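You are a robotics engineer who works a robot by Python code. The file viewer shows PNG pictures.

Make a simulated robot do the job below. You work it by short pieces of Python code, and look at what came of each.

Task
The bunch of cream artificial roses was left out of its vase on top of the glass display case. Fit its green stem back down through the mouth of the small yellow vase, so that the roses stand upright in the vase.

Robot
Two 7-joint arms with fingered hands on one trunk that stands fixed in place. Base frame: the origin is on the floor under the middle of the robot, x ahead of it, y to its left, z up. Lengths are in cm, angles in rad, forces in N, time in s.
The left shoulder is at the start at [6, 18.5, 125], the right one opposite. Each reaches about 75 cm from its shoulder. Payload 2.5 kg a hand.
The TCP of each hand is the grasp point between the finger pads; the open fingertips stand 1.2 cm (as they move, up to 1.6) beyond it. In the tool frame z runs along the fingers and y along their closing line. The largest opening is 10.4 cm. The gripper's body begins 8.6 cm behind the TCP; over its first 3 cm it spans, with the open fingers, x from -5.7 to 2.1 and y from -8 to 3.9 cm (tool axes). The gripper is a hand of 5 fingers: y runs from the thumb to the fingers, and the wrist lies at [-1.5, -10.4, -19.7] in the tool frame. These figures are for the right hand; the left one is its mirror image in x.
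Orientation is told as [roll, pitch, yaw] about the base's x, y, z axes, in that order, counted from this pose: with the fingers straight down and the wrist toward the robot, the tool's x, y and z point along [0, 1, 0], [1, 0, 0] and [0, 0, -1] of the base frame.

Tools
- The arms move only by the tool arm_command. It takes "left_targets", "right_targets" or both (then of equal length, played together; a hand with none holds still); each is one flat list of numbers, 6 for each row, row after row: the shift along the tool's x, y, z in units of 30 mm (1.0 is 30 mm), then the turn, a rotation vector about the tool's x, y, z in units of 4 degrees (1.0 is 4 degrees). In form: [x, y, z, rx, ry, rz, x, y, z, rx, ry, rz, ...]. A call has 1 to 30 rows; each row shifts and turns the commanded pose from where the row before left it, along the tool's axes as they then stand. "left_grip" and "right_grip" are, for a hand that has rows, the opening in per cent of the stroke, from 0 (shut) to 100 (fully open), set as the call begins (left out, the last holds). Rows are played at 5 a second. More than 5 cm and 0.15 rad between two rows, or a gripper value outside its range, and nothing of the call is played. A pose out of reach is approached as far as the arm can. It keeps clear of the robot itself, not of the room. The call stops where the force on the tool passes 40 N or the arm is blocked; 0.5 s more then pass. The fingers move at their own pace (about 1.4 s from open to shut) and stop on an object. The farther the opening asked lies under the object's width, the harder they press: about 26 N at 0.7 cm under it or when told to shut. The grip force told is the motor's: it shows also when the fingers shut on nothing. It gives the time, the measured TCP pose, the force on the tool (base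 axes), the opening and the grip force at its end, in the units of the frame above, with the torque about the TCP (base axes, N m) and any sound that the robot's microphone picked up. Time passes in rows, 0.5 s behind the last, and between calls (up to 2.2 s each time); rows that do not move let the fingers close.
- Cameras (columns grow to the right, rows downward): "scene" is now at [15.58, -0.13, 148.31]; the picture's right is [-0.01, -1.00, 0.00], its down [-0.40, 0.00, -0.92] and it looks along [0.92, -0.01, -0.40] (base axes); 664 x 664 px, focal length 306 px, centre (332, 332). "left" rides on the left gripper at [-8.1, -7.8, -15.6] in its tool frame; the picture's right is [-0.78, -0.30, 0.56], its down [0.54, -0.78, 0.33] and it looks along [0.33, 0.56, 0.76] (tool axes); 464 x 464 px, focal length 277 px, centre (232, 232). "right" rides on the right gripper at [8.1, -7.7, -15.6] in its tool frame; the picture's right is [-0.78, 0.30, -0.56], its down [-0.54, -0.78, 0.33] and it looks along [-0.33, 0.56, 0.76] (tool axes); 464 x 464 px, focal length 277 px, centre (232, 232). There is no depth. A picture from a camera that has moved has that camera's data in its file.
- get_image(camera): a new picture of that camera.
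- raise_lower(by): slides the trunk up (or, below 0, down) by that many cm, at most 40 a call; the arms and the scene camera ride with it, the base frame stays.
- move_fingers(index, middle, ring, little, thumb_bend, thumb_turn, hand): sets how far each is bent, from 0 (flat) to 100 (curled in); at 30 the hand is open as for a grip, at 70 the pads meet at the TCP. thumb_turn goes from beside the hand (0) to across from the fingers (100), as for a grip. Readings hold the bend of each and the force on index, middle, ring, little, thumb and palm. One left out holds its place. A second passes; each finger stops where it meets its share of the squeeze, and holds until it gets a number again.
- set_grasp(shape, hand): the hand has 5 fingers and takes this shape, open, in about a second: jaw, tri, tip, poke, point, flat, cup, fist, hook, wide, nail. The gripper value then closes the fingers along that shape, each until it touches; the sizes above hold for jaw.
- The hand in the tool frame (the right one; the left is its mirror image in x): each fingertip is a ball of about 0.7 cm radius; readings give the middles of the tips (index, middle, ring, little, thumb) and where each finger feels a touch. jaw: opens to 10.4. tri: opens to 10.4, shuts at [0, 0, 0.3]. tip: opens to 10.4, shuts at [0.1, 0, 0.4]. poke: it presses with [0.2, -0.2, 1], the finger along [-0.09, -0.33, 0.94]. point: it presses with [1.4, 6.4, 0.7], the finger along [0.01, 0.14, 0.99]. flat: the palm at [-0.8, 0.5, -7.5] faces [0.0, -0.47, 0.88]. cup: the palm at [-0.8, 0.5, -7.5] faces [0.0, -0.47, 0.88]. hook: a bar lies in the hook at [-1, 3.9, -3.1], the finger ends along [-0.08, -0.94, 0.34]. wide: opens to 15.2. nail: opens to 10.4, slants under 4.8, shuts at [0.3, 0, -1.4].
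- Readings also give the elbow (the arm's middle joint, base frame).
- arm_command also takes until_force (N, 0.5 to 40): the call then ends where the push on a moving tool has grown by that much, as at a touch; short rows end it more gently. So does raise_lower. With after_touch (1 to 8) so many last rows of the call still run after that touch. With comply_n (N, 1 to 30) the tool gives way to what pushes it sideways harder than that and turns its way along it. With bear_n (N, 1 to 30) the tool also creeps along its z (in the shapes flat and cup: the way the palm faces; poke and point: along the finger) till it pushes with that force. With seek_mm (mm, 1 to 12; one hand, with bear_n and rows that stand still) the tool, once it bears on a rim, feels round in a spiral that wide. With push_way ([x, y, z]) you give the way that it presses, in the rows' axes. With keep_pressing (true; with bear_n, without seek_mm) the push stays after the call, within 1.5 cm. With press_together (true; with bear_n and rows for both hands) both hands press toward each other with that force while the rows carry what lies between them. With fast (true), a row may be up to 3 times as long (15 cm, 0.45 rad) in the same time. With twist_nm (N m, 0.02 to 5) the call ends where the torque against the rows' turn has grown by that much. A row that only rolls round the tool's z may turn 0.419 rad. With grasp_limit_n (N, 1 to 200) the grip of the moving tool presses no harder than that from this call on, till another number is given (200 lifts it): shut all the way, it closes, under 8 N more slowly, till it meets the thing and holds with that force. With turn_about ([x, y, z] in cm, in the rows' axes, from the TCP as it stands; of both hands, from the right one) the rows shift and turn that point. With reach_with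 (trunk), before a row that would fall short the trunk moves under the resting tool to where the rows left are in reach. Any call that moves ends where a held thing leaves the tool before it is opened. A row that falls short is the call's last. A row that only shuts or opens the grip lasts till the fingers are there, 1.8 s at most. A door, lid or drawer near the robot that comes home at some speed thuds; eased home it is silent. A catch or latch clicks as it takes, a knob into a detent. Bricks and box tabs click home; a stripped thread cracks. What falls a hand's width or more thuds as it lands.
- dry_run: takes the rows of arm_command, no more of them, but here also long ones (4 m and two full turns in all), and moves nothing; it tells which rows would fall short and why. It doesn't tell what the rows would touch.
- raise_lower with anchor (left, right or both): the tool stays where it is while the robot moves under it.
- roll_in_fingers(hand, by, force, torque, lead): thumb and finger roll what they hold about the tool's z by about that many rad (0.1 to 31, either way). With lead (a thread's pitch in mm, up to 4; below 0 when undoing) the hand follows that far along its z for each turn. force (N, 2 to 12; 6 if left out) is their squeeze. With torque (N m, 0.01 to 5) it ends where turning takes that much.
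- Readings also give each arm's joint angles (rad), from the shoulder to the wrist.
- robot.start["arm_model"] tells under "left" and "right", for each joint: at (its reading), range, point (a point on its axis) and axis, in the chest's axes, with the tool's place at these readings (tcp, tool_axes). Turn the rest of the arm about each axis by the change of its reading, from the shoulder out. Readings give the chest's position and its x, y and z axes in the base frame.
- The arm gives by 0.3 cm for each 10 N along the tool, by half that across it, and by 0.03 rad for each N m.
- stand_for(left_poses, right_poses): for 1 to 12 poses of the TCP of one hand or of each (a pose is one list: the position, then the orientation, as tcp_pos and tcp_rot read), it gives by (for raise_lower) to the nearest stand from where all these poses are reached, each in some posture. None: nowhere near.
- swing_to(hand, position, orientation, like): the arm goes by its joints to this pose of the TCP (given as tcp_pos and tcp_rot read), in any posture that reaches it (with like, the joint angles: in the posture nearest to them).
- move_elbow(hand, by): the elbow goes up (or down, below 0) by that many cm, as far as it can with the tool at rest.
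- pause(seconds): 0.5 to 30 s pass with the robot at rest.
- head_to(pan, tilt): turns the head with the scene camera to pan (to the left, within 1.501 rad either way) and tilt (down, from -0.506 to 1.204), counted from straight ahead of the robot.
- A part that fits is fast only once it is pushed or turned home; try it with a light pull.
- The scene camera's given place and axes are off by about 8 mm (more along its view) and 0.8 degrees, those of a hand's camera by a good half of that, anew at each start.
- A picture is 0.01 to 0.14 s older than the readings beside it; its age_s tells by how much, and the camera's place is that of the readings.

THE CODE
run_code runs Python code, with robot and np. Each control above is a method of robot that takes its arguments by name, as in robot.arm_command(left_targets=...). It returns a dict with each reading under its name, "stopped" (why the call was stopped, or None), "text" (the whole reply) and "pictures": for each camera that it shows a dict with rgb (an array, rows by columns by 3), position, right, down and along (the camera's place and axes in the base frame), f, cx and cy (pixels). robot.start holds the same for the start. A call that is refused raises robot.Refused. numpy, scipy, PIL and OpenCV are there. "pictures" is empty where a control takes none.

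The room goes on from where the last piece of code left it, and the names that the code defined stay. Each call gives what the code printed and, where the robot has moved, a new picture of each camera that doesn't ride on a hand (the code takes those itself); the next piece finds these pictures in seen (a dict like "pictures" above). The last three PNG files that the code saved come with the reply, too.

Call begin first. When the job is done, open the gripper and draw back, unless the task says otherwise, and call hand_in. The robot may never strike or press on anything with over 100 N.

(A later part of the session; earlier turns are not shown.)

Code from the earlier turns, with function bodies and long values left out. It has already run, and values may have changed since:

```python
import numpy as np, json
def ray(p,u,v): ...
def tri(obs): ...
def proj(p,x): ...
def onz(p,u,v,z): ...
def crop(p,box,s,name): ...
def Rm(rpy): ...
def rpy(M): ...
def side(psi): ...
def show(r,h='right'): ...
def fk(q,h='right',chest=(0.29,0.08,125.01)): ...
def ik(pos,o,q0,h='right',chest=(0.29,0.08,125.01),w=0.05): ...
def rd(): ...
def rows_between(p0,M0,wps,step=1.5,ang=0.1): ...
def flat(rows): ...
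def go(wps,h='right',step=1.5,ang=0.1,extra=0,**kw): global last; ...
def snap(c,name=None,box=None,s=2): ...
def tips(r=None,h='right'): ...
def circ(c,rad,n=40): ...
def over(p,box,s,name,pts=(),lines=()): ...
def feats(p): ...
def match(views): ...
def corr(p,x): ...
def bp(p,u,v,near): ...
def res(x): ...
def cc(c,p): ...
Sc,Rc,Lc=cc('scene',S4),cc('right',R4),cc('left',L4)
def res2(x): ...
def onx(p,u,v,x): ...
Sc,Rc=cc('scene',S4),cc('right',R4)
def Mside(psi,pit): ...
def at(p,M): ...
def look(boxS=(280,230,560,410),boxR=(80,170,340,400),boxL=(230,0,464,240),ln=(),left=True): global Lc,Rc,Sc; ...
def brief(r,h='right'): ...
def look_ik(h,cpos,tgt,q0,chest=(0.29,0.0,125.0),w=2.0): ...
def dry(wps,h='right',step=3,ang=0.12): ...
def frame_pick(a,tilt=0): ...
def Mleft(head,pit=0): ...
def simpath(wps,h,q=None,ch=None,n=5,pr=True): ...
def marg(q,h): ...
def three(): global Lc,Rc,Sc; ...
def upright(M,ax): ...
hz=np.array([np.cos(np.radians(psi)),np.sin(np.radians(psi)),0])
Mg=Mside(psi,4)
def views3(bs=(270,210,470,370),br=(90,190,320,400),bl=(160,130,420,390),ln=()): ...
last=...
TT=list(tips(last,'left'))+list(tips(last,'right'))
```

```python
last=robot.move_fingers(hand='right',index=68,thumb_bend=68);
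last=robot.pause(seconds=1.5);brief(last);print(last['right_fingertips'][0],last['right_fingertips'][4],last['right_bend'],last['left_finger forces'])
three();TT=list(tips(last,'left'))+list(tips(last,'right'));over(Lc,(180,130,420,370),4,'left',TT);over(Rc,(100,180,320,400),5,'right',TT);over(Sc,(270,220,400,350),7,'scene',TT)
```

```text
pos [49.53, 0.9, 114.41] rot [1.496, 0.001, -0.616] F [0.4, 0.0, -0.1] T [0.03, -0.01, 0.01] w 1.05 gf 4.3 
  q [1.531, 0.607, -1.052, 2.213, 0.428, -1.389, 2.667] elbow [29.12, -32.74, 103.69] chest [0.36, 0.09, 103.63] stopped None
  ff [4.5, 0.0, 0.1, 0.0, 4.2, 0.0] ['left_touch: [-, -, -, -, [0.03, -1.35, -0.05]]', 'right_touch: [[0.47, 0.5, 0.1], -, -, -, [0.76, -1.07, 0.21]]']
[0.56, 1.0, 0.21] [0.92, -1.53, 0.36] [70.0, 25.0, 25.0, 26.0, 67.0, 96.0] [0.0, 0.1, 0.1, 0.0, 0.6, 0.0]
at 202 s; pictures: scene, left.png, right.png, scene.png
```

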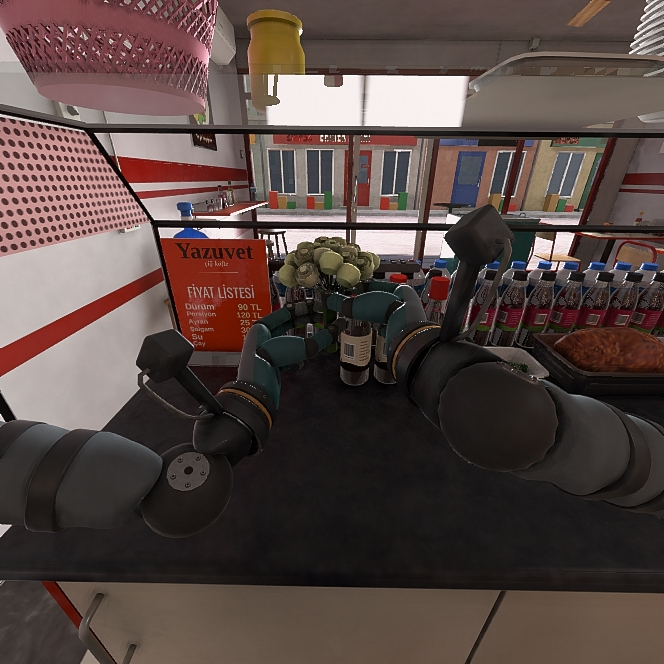

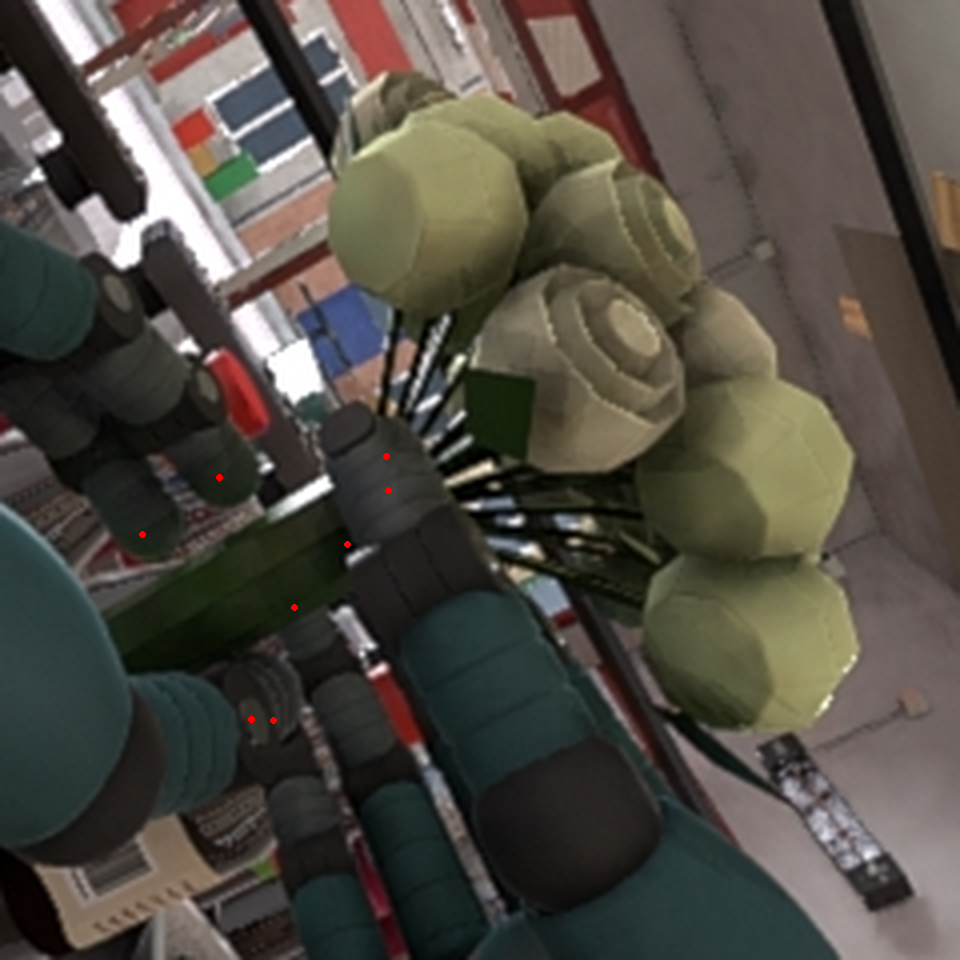

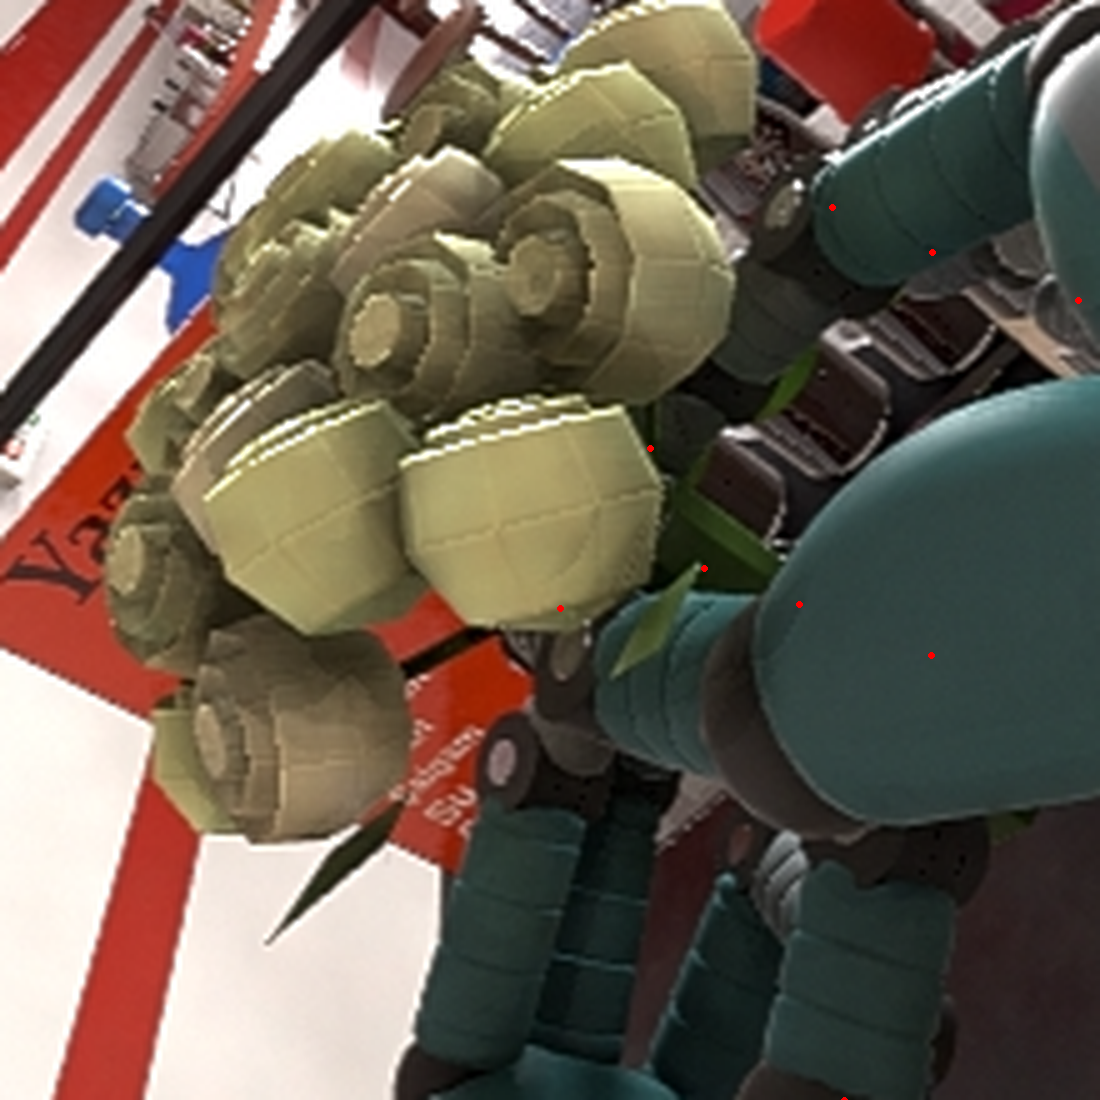

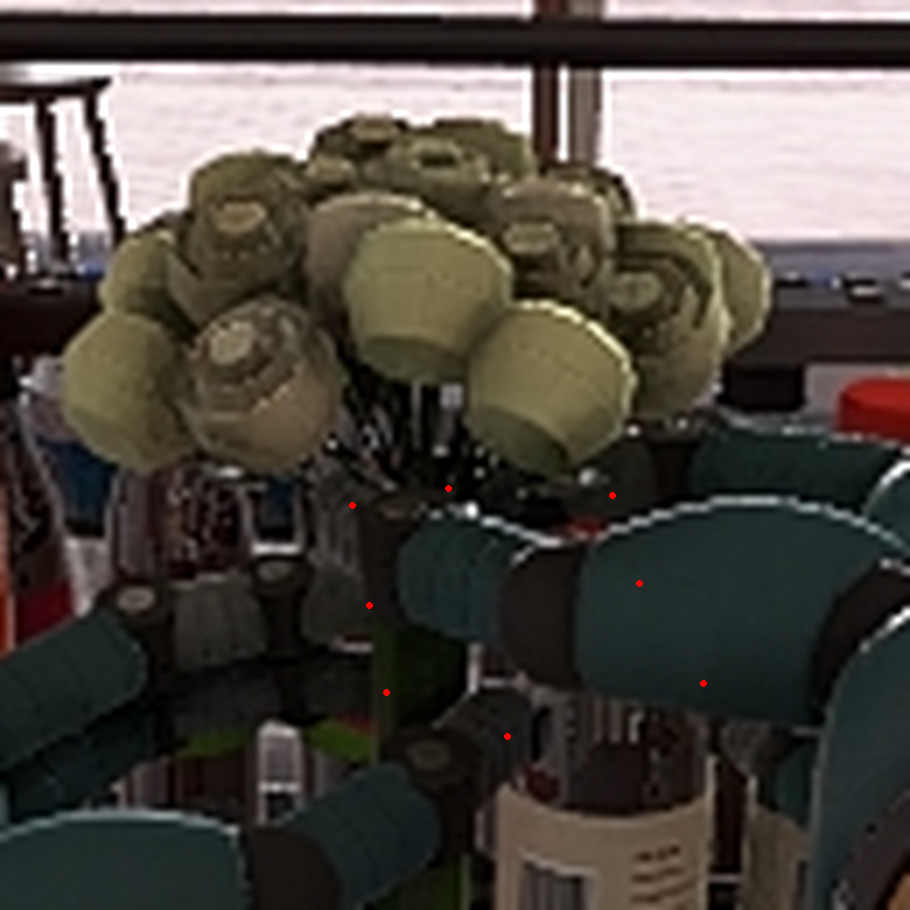

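```python
last=robot.arm_command(left_targets=[0]*6*8,left_grip=0,grasp_limit_n=6);brief(last);print(last['left_finger forces'],last['left_gripper_width'],last['left_fingertips'],last['right_fingertips'][0],last['right_fingertips'][4])
three();TT=list(tips(last,'left'))+list(tips(last,'right'));over(Lc,(180,130,420,370),4,'left',TT);over(Rc,(100,180,320,400),5,'right',TT);over(Sc,(270,230,400,360),7,'scene',TT)
```

```text
pos [49.49, 0.9, 114.41] rot [1.496, 0.001, -0.614] F [-0.9, 0.2, 0.2] T [0.05, -0.02, 0.0] w 0.93 gf 3.5 
  q [1.531, 0.609, -1.052, 2.215, 0.428, -1.389, 2.667] elbow [29.12, -32.74, 103.69] chest [0.36, 0.08, 103.63] stopped None
  ff [3.6, 0.0, 0.0, 0.0, 4.3, 0.0] ['left_touch: [[-0.98, 0.23, 0.23], [0.84, -0.05, -0.02], -, -, [-0.03, -1.4, 0.03]]', 'right_touch: [[0.5, 0.39, 0.09], -, -, -, [0.61, -1.22, 0.23]]']
[5.1, 1.1, 0.0, 0.0, 5.0, 0.0] 0.73 [[-1.01, 0.56, 0.52], [0.96, 0.49, 0.34], [2.47, -0.59, -6.46], [3.63, -0.7, -6.99], [0.02, -1.9, 0.36]] [0.61, 0.9, 0.22] [0.92, -1.53, 0.36]
at 205 s; pictures: scene, left.png, right.png, scene.png
```

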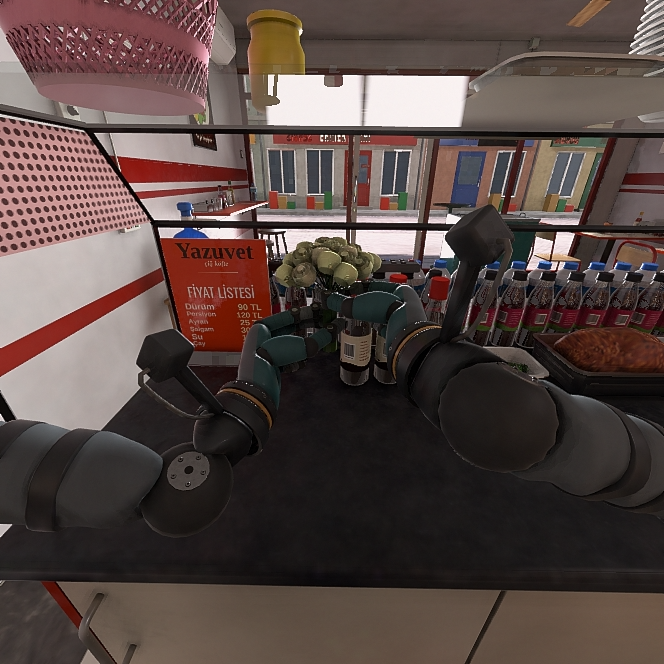

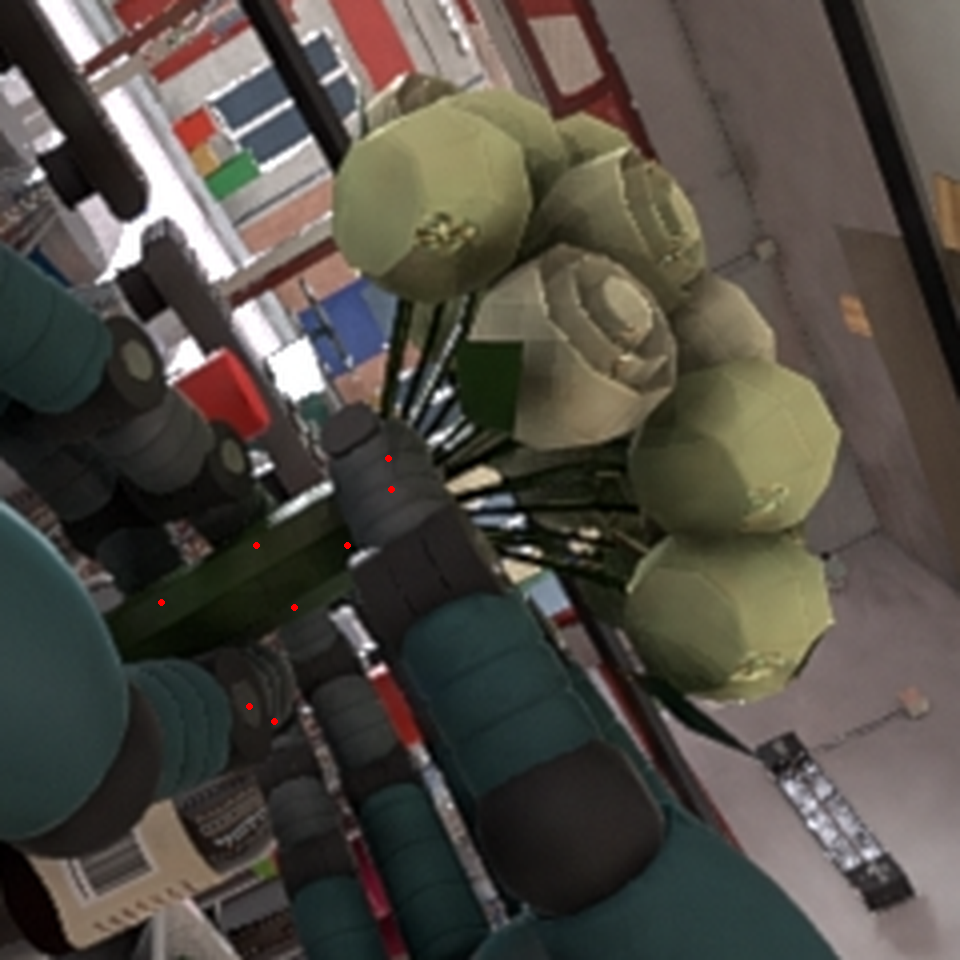

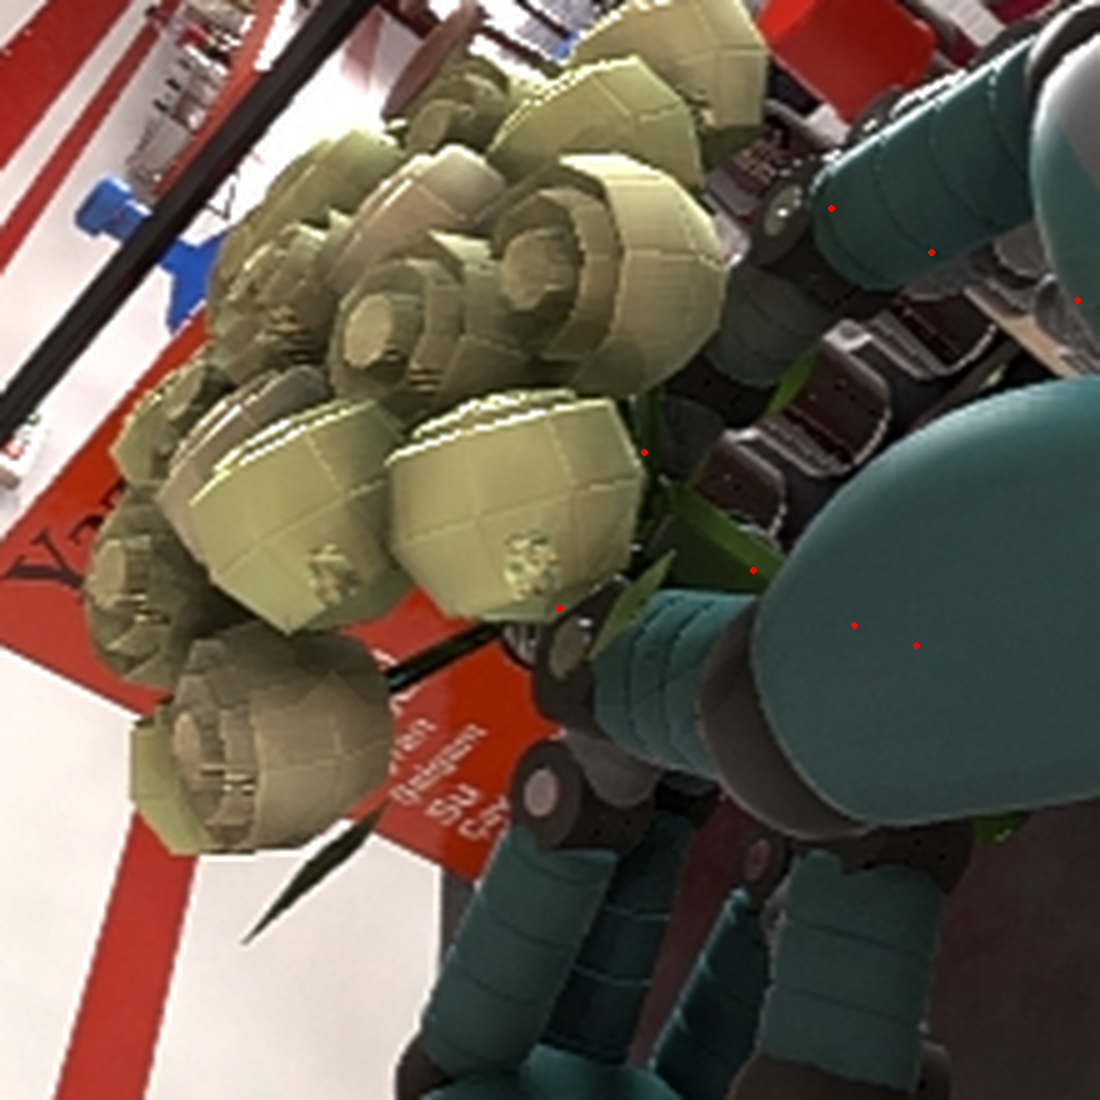

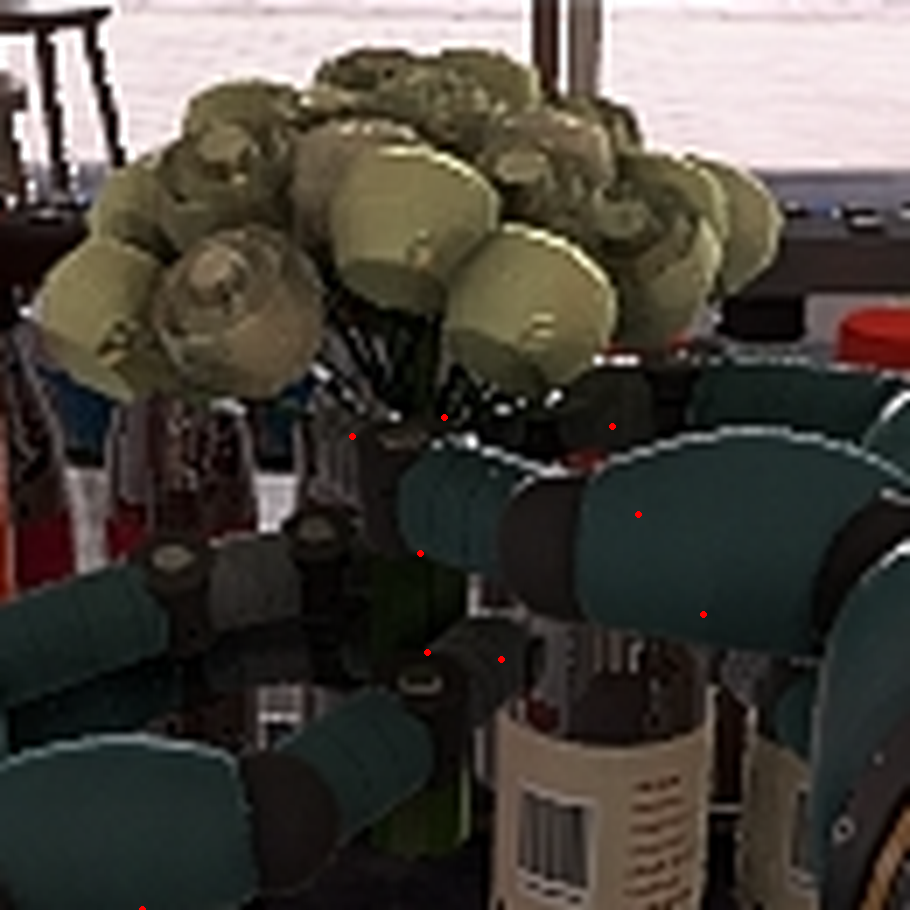

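```python
last=robot.arm_command(left_targets=[0]*6*5,grasp_limit_n=9);brief(last);print(last['left_finger forces'],last['left_fingertips'])
lf=last['left_finger forces']
if lf[4]>4 and lf[0]>1 and lf[1]>1:
    last=robot.move_fingers(hand='right',index=56,thumb_bend=56,thumb_turn=95);brief(last);print(last['left_finger forces'],last['left_fingertips'],last['right_fingertips'][0],last['right_fingertips'][4])
three();TT=list(tips(last,'left'))+list(tips(last,'right'));over(Lc,(200,190,360,330),7,'left',TT);over(Rc,(140,220,300,380),6,'right',TT);over(Sc,(270,230,400,360),7,'scene',TT)
```

```text
pos [49.5, 0.9, 114.41] rot [1.496, 0.001, -0.616] F [-0.8, 0.2, 0.3] T [0.02, -0.01, 0.03] w 0.92 gf 3.6 
  q [1.531, 0.609, -1.052, 2.213, 0.428, -1.391, 2.669] elbow [29.12, -32.74, 103.69] chest [0.36, 0.08, 103.63] stopped None
  ff [3.5, 0.1, 0.1, 0.0, 4.2, 0.0] ['left_touch: [[-1.06, 0.16, 0.1], [0.76, -0.02, 0.05], -, -, [-0.03, -1.22, 0.04]]', 'right_touch: [[0.47, 0.42, 0.05], -, -, -, [0.83, -1.08, 0.28]]']
[6.0, 2.4, 0.1, 0.1, 8.4, 0.0] [[-0.82, 0.52, 0.47], [0.95, 0.37, 0.42], [2.54, -0.43, -6.6], [3.68, -0.47, -6.96], [-0.02, -1.68, 0.24]]
pos [49.53, 0.88, 114.42] rot [1.496, 0.001, -0.616] F [-0.2, -0.1, -0.8] T [-0.02, 0.02, -0.01] w 4.14 gf 0.2 
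  q [1.531, 0.609, -1.052, 2.213, 0.429, -1.389, 2.667] elbow [29.12, -32.74, 103.69] chest [0.36, 0.08, 103.63] stopped None
  ff [0.1, 0.1, 0.0, 0.1, 0.1, 0.0] ['left_touch: [[-0.95, 0.0, 0.2], [0.86, -0.04, 0.0], -, -, [0.04, -1.04, 0.06]]']
[4.6, 2.7, 0.0, 0.0, 8.2, 0.0] [[-0.95, 0.4, 0.38], [0.95, 0.37, 0.42], [2.54, -0.43, -6.6], [3.68, -0.47, -6.96], [0.23, -1.73, 0.34]] [0.59, 2.58, 0.22] [0.73, -3.25, 0.26]
at 207 s; pictures: scene, left.png, right.png, scene.png
```

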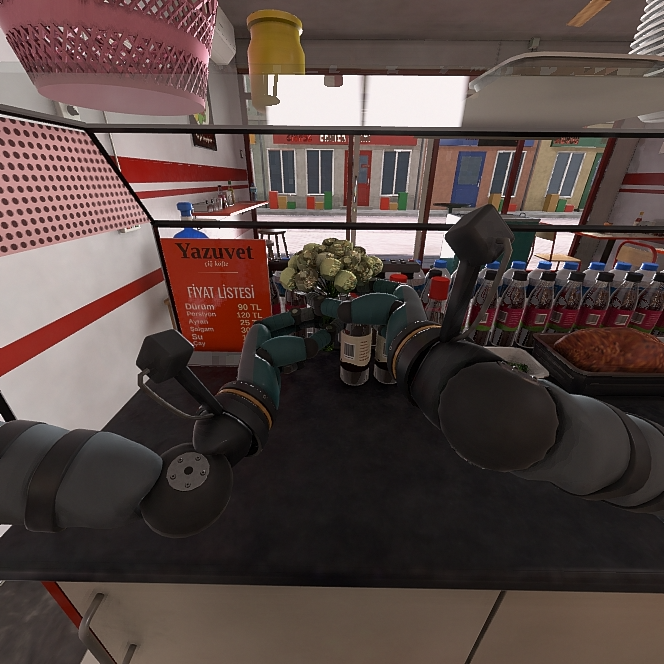

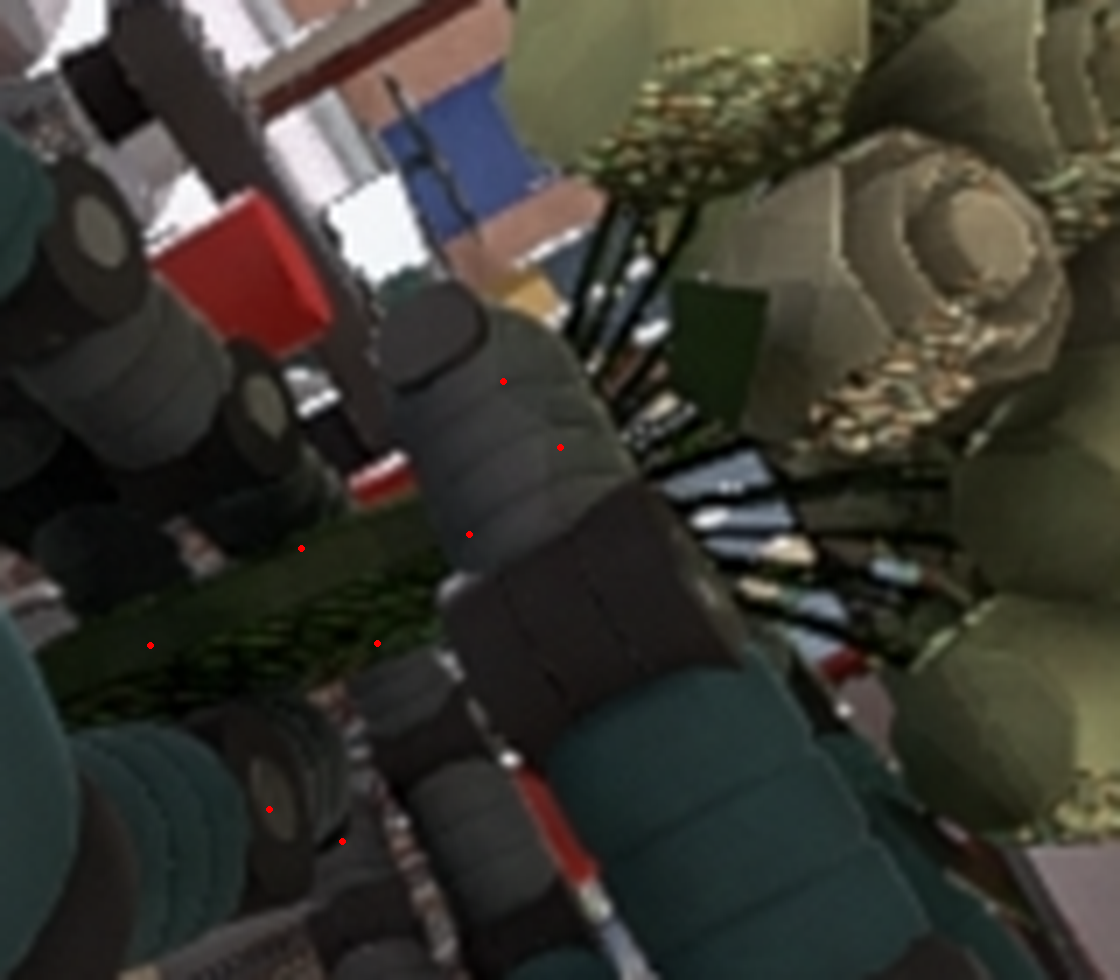

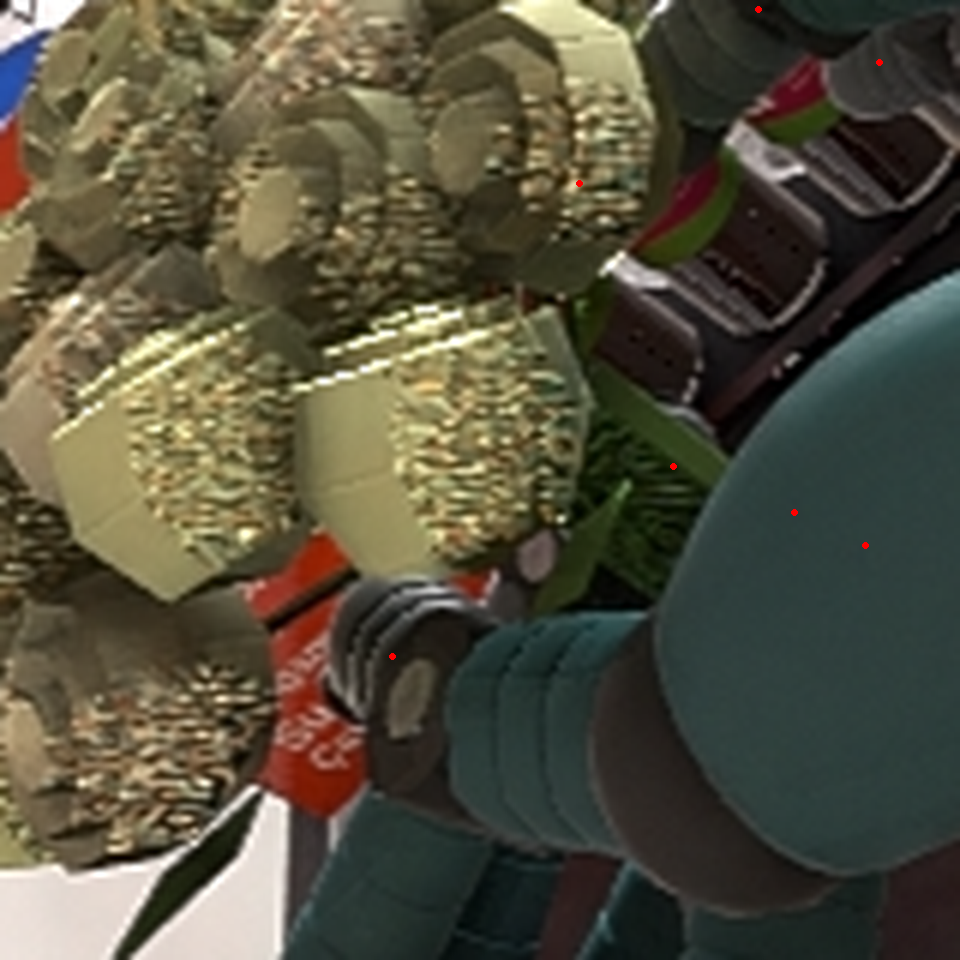

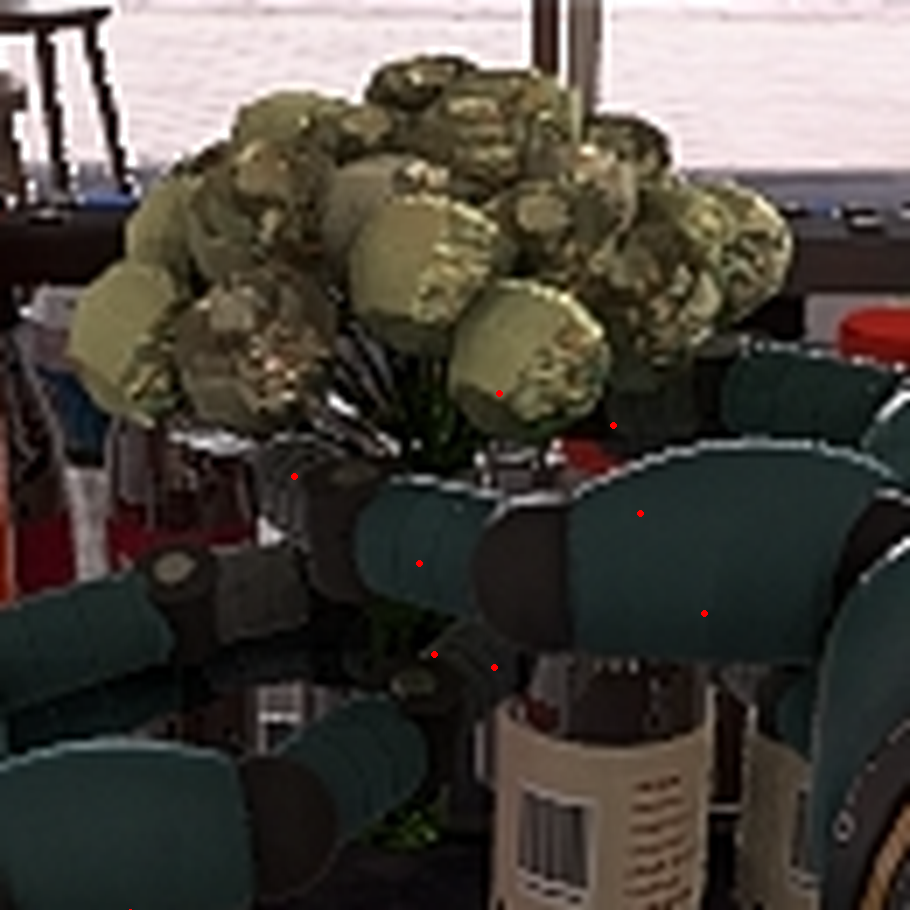

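```python
pr=np.array(last['right_tcp_pos'])
go([(pr-1.0*hz+[0,0,-0.4],Mg),(pr-6*hz+[0,0,-0.5],Mg)],'right',step=0.6,until_force=3,extra=1);print(last['left_finger forces'])
three();TT=list(tips(last,'left'))+list(tips(last,'right'));over(Lc,(200,190,360,330),7,'left',TT);over(Rc,(120,240,280,400),6,'right',TT);over(Sc,(270,230,400,360),7,'scene',TT)
```

```text
pos [45.98, -4.08, 113.87] rot [1.499, 0.003, -0.607] F [0.4, 0.2, 0.2] T [0.01, 0.01, 0.03] w 4.27 gf 0.1 
  q [1.478, 0.843, -0.951, 2.409, 0.546, -1.354, 2.667] elbow [25.2, -37.66, 103.09] chest [0.27, 0.01, 103.78] stopped None
  ff [0.0, 0.1, 0.0, 0.0, 0.0, 0.0] ['left_touch: [[-0.89, -0.07, 0.19], [0.83, -0.12, -0.03], -, -, [-0.01, -1.14, 0.06]]']
[4.8, 2.3, 0.1, 0.1, 7.8, 0.0]
at 210 s; pictures: scene, left.png, right.png, scene.png
```

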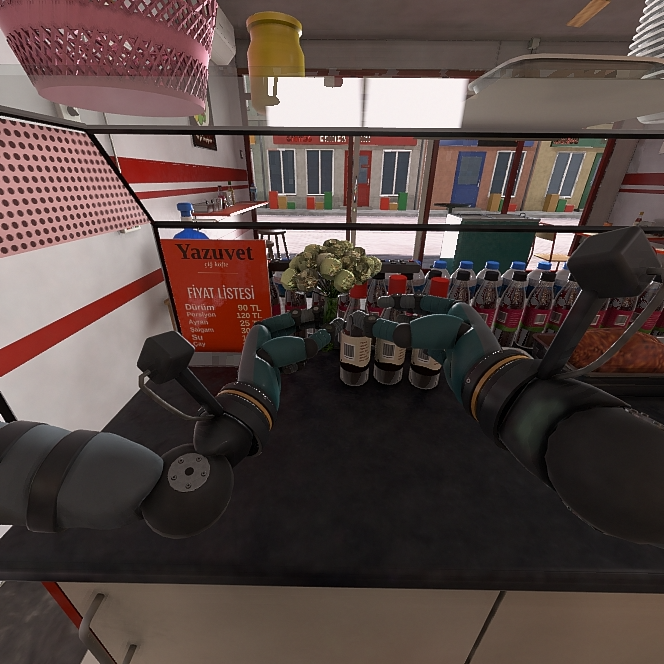

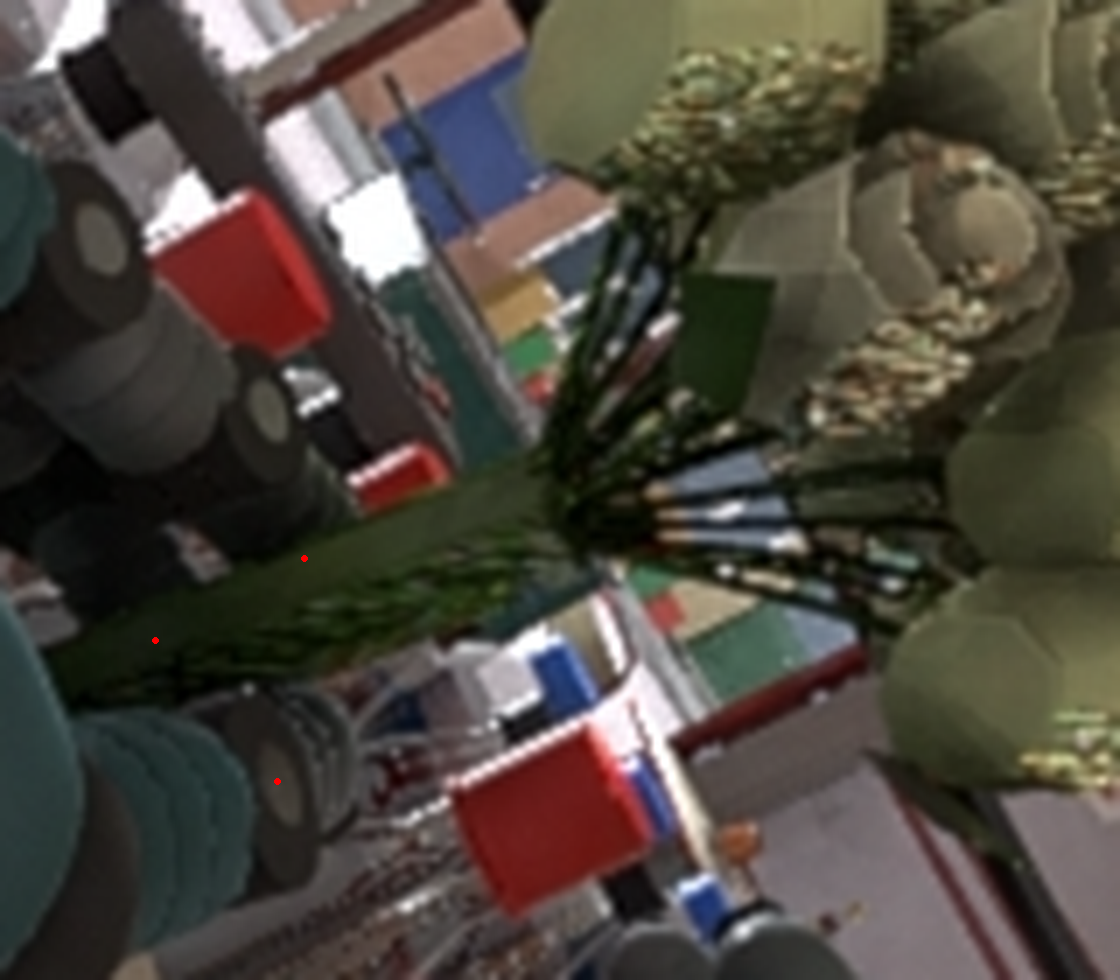

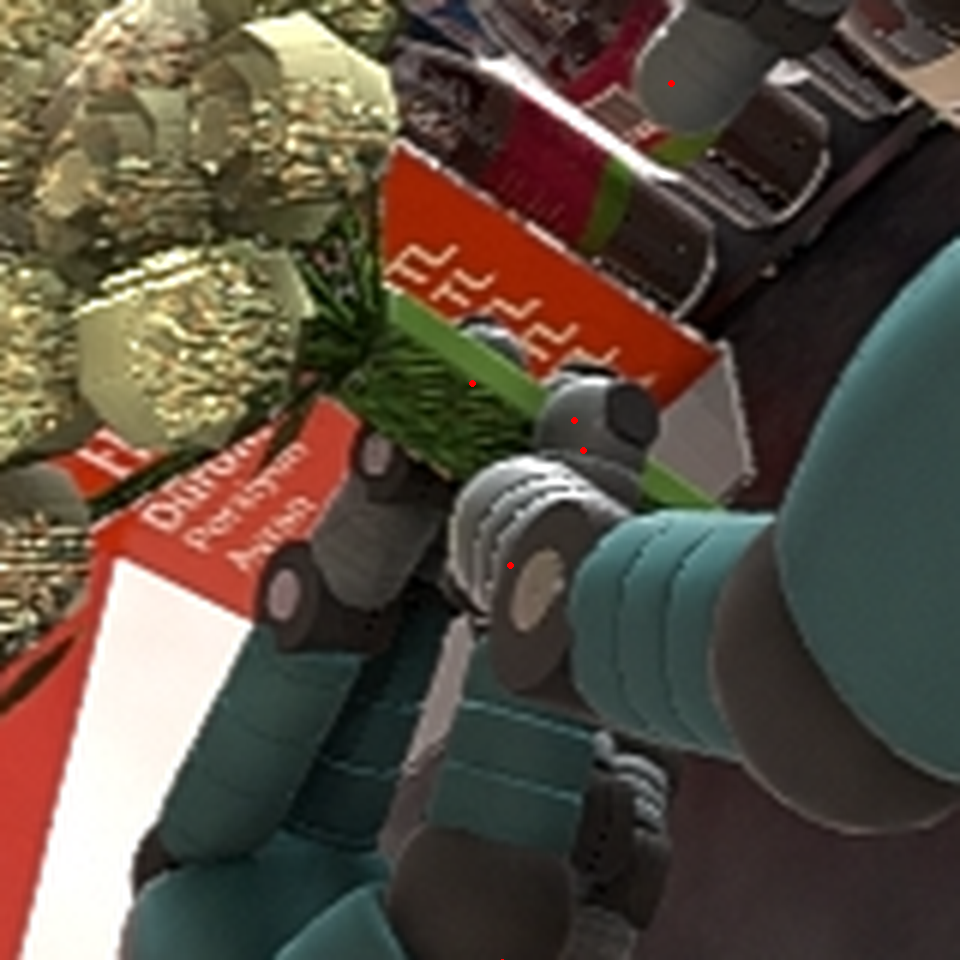

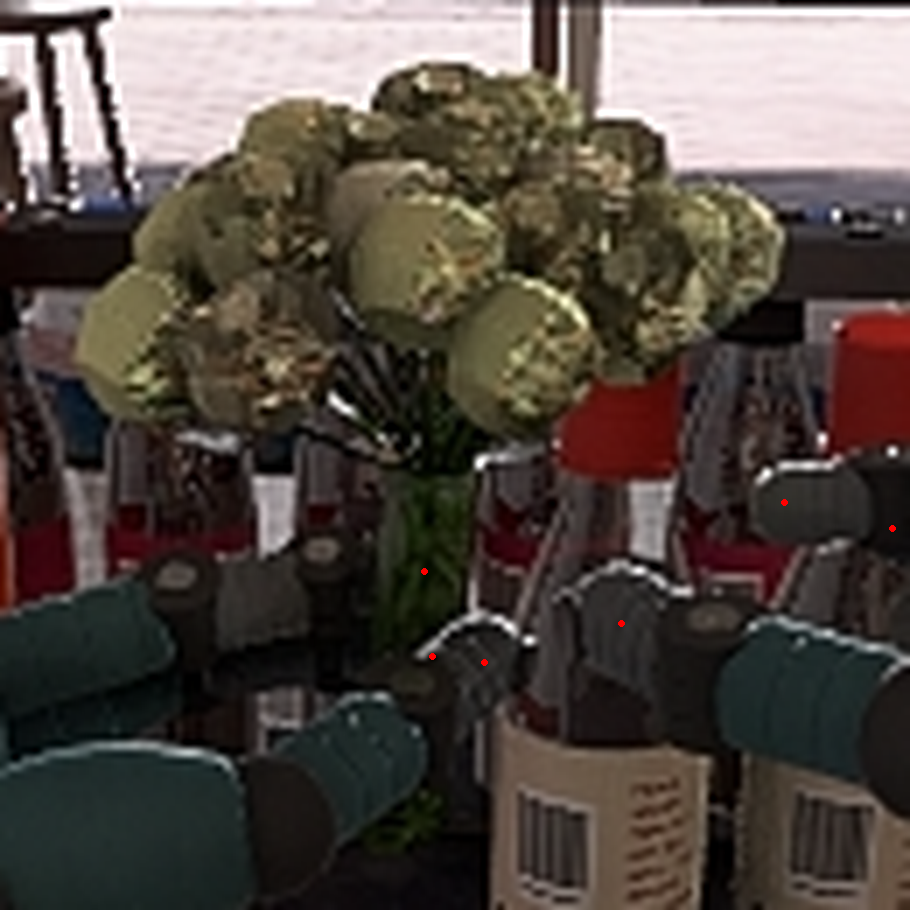

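```python
tp=tri([(Sc,270+428/7,230+466/7),(Rc,120+362/6,240+342/6),(Lc,200+563/7,190+505/7)]);print(tp)
print(tri([(Rc,120+362/6,240+342/6),(Lc,200+563/7,190+505/7)]))
print(tips(last,'left')[[0,1,4]],last['left_tcp_pos'])
print('foot',onx(Sc,270+405/7,230+840/7,49.3))
```

```text
(array([ 48.92,   0.7 , 114.76]), [0.15, 0.2, 0.15])
(array([ 48.92,   0.59, 114.76]), [0.16, 0.16])
[[ 49.86   0.88 112.47]
 [ 50.12   0.7  110.7 ]
 [ 48.32  -0.17 111.46]] [49.47, 0.96, 111.55]
foot [ 49.3    1.16 107.35]
at 210 s; pictures: none, as the robot has not moved
```

```python
pt=np.array([48.63,0.58,113.42])
go([(pt-4*hz,Mg),(pt,Mg)],'right',step=0.5,until_force=3,extra=2,grasp_limit_n=18);print(last['left_finger forces'],last['left_tcp_pos'])
if last['stopped'] is None:
    last=robot.move_fingers(hand='right',index=62,thumb_bend=62,thumb_turn=95);print(last['right_fingertips'][0],last['right_fingertips'][4],last['right_finger forces'])
three();TT=list(tips(last,'left'))+list(tips(last,'right'));over(Lc,(200,190,360,330),7,'left',TT);over(Rc,(140,220,300,380),6,'right',TT);over(Sc,(270,230,400,360),7,'scene',TT)
```

```text
pos [48.8, 0.65, 113.49] rot [1.509, -0.001, -0.607] F [-0.5, -0.4, 0.3] T [0.01, 0.02, -0.01] w 4.27 gf 0.0 
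  q [1.51, 0.634, -1.059, 2.258, 0.405, -1.388, 2.691] elbow [28.71, -33.0, 102.87] chest [0.38, -0.08, 103.46] stopped None
  ff [0.0, 0.0, 0.0, 0.0, 0.0, 0.0] ['left_touch: [[-0.89, -0.05, 0.22], [0.92, -0.08, 0.08], -, -, [0.04, -1.12, 0.21]]']
[5.7, 1.8, 0.1, 0.0, 7.9, 0.0] [49.45, 0.99, 111.55]
[0.7, 1.77, 0.43] [0.59, -1.9, 0.4] [0.0, 0.0, 0.1, 0.1, 0.0, 0.1]
at 213 s; pictures: scene, left.png, right.png, scene.png
```

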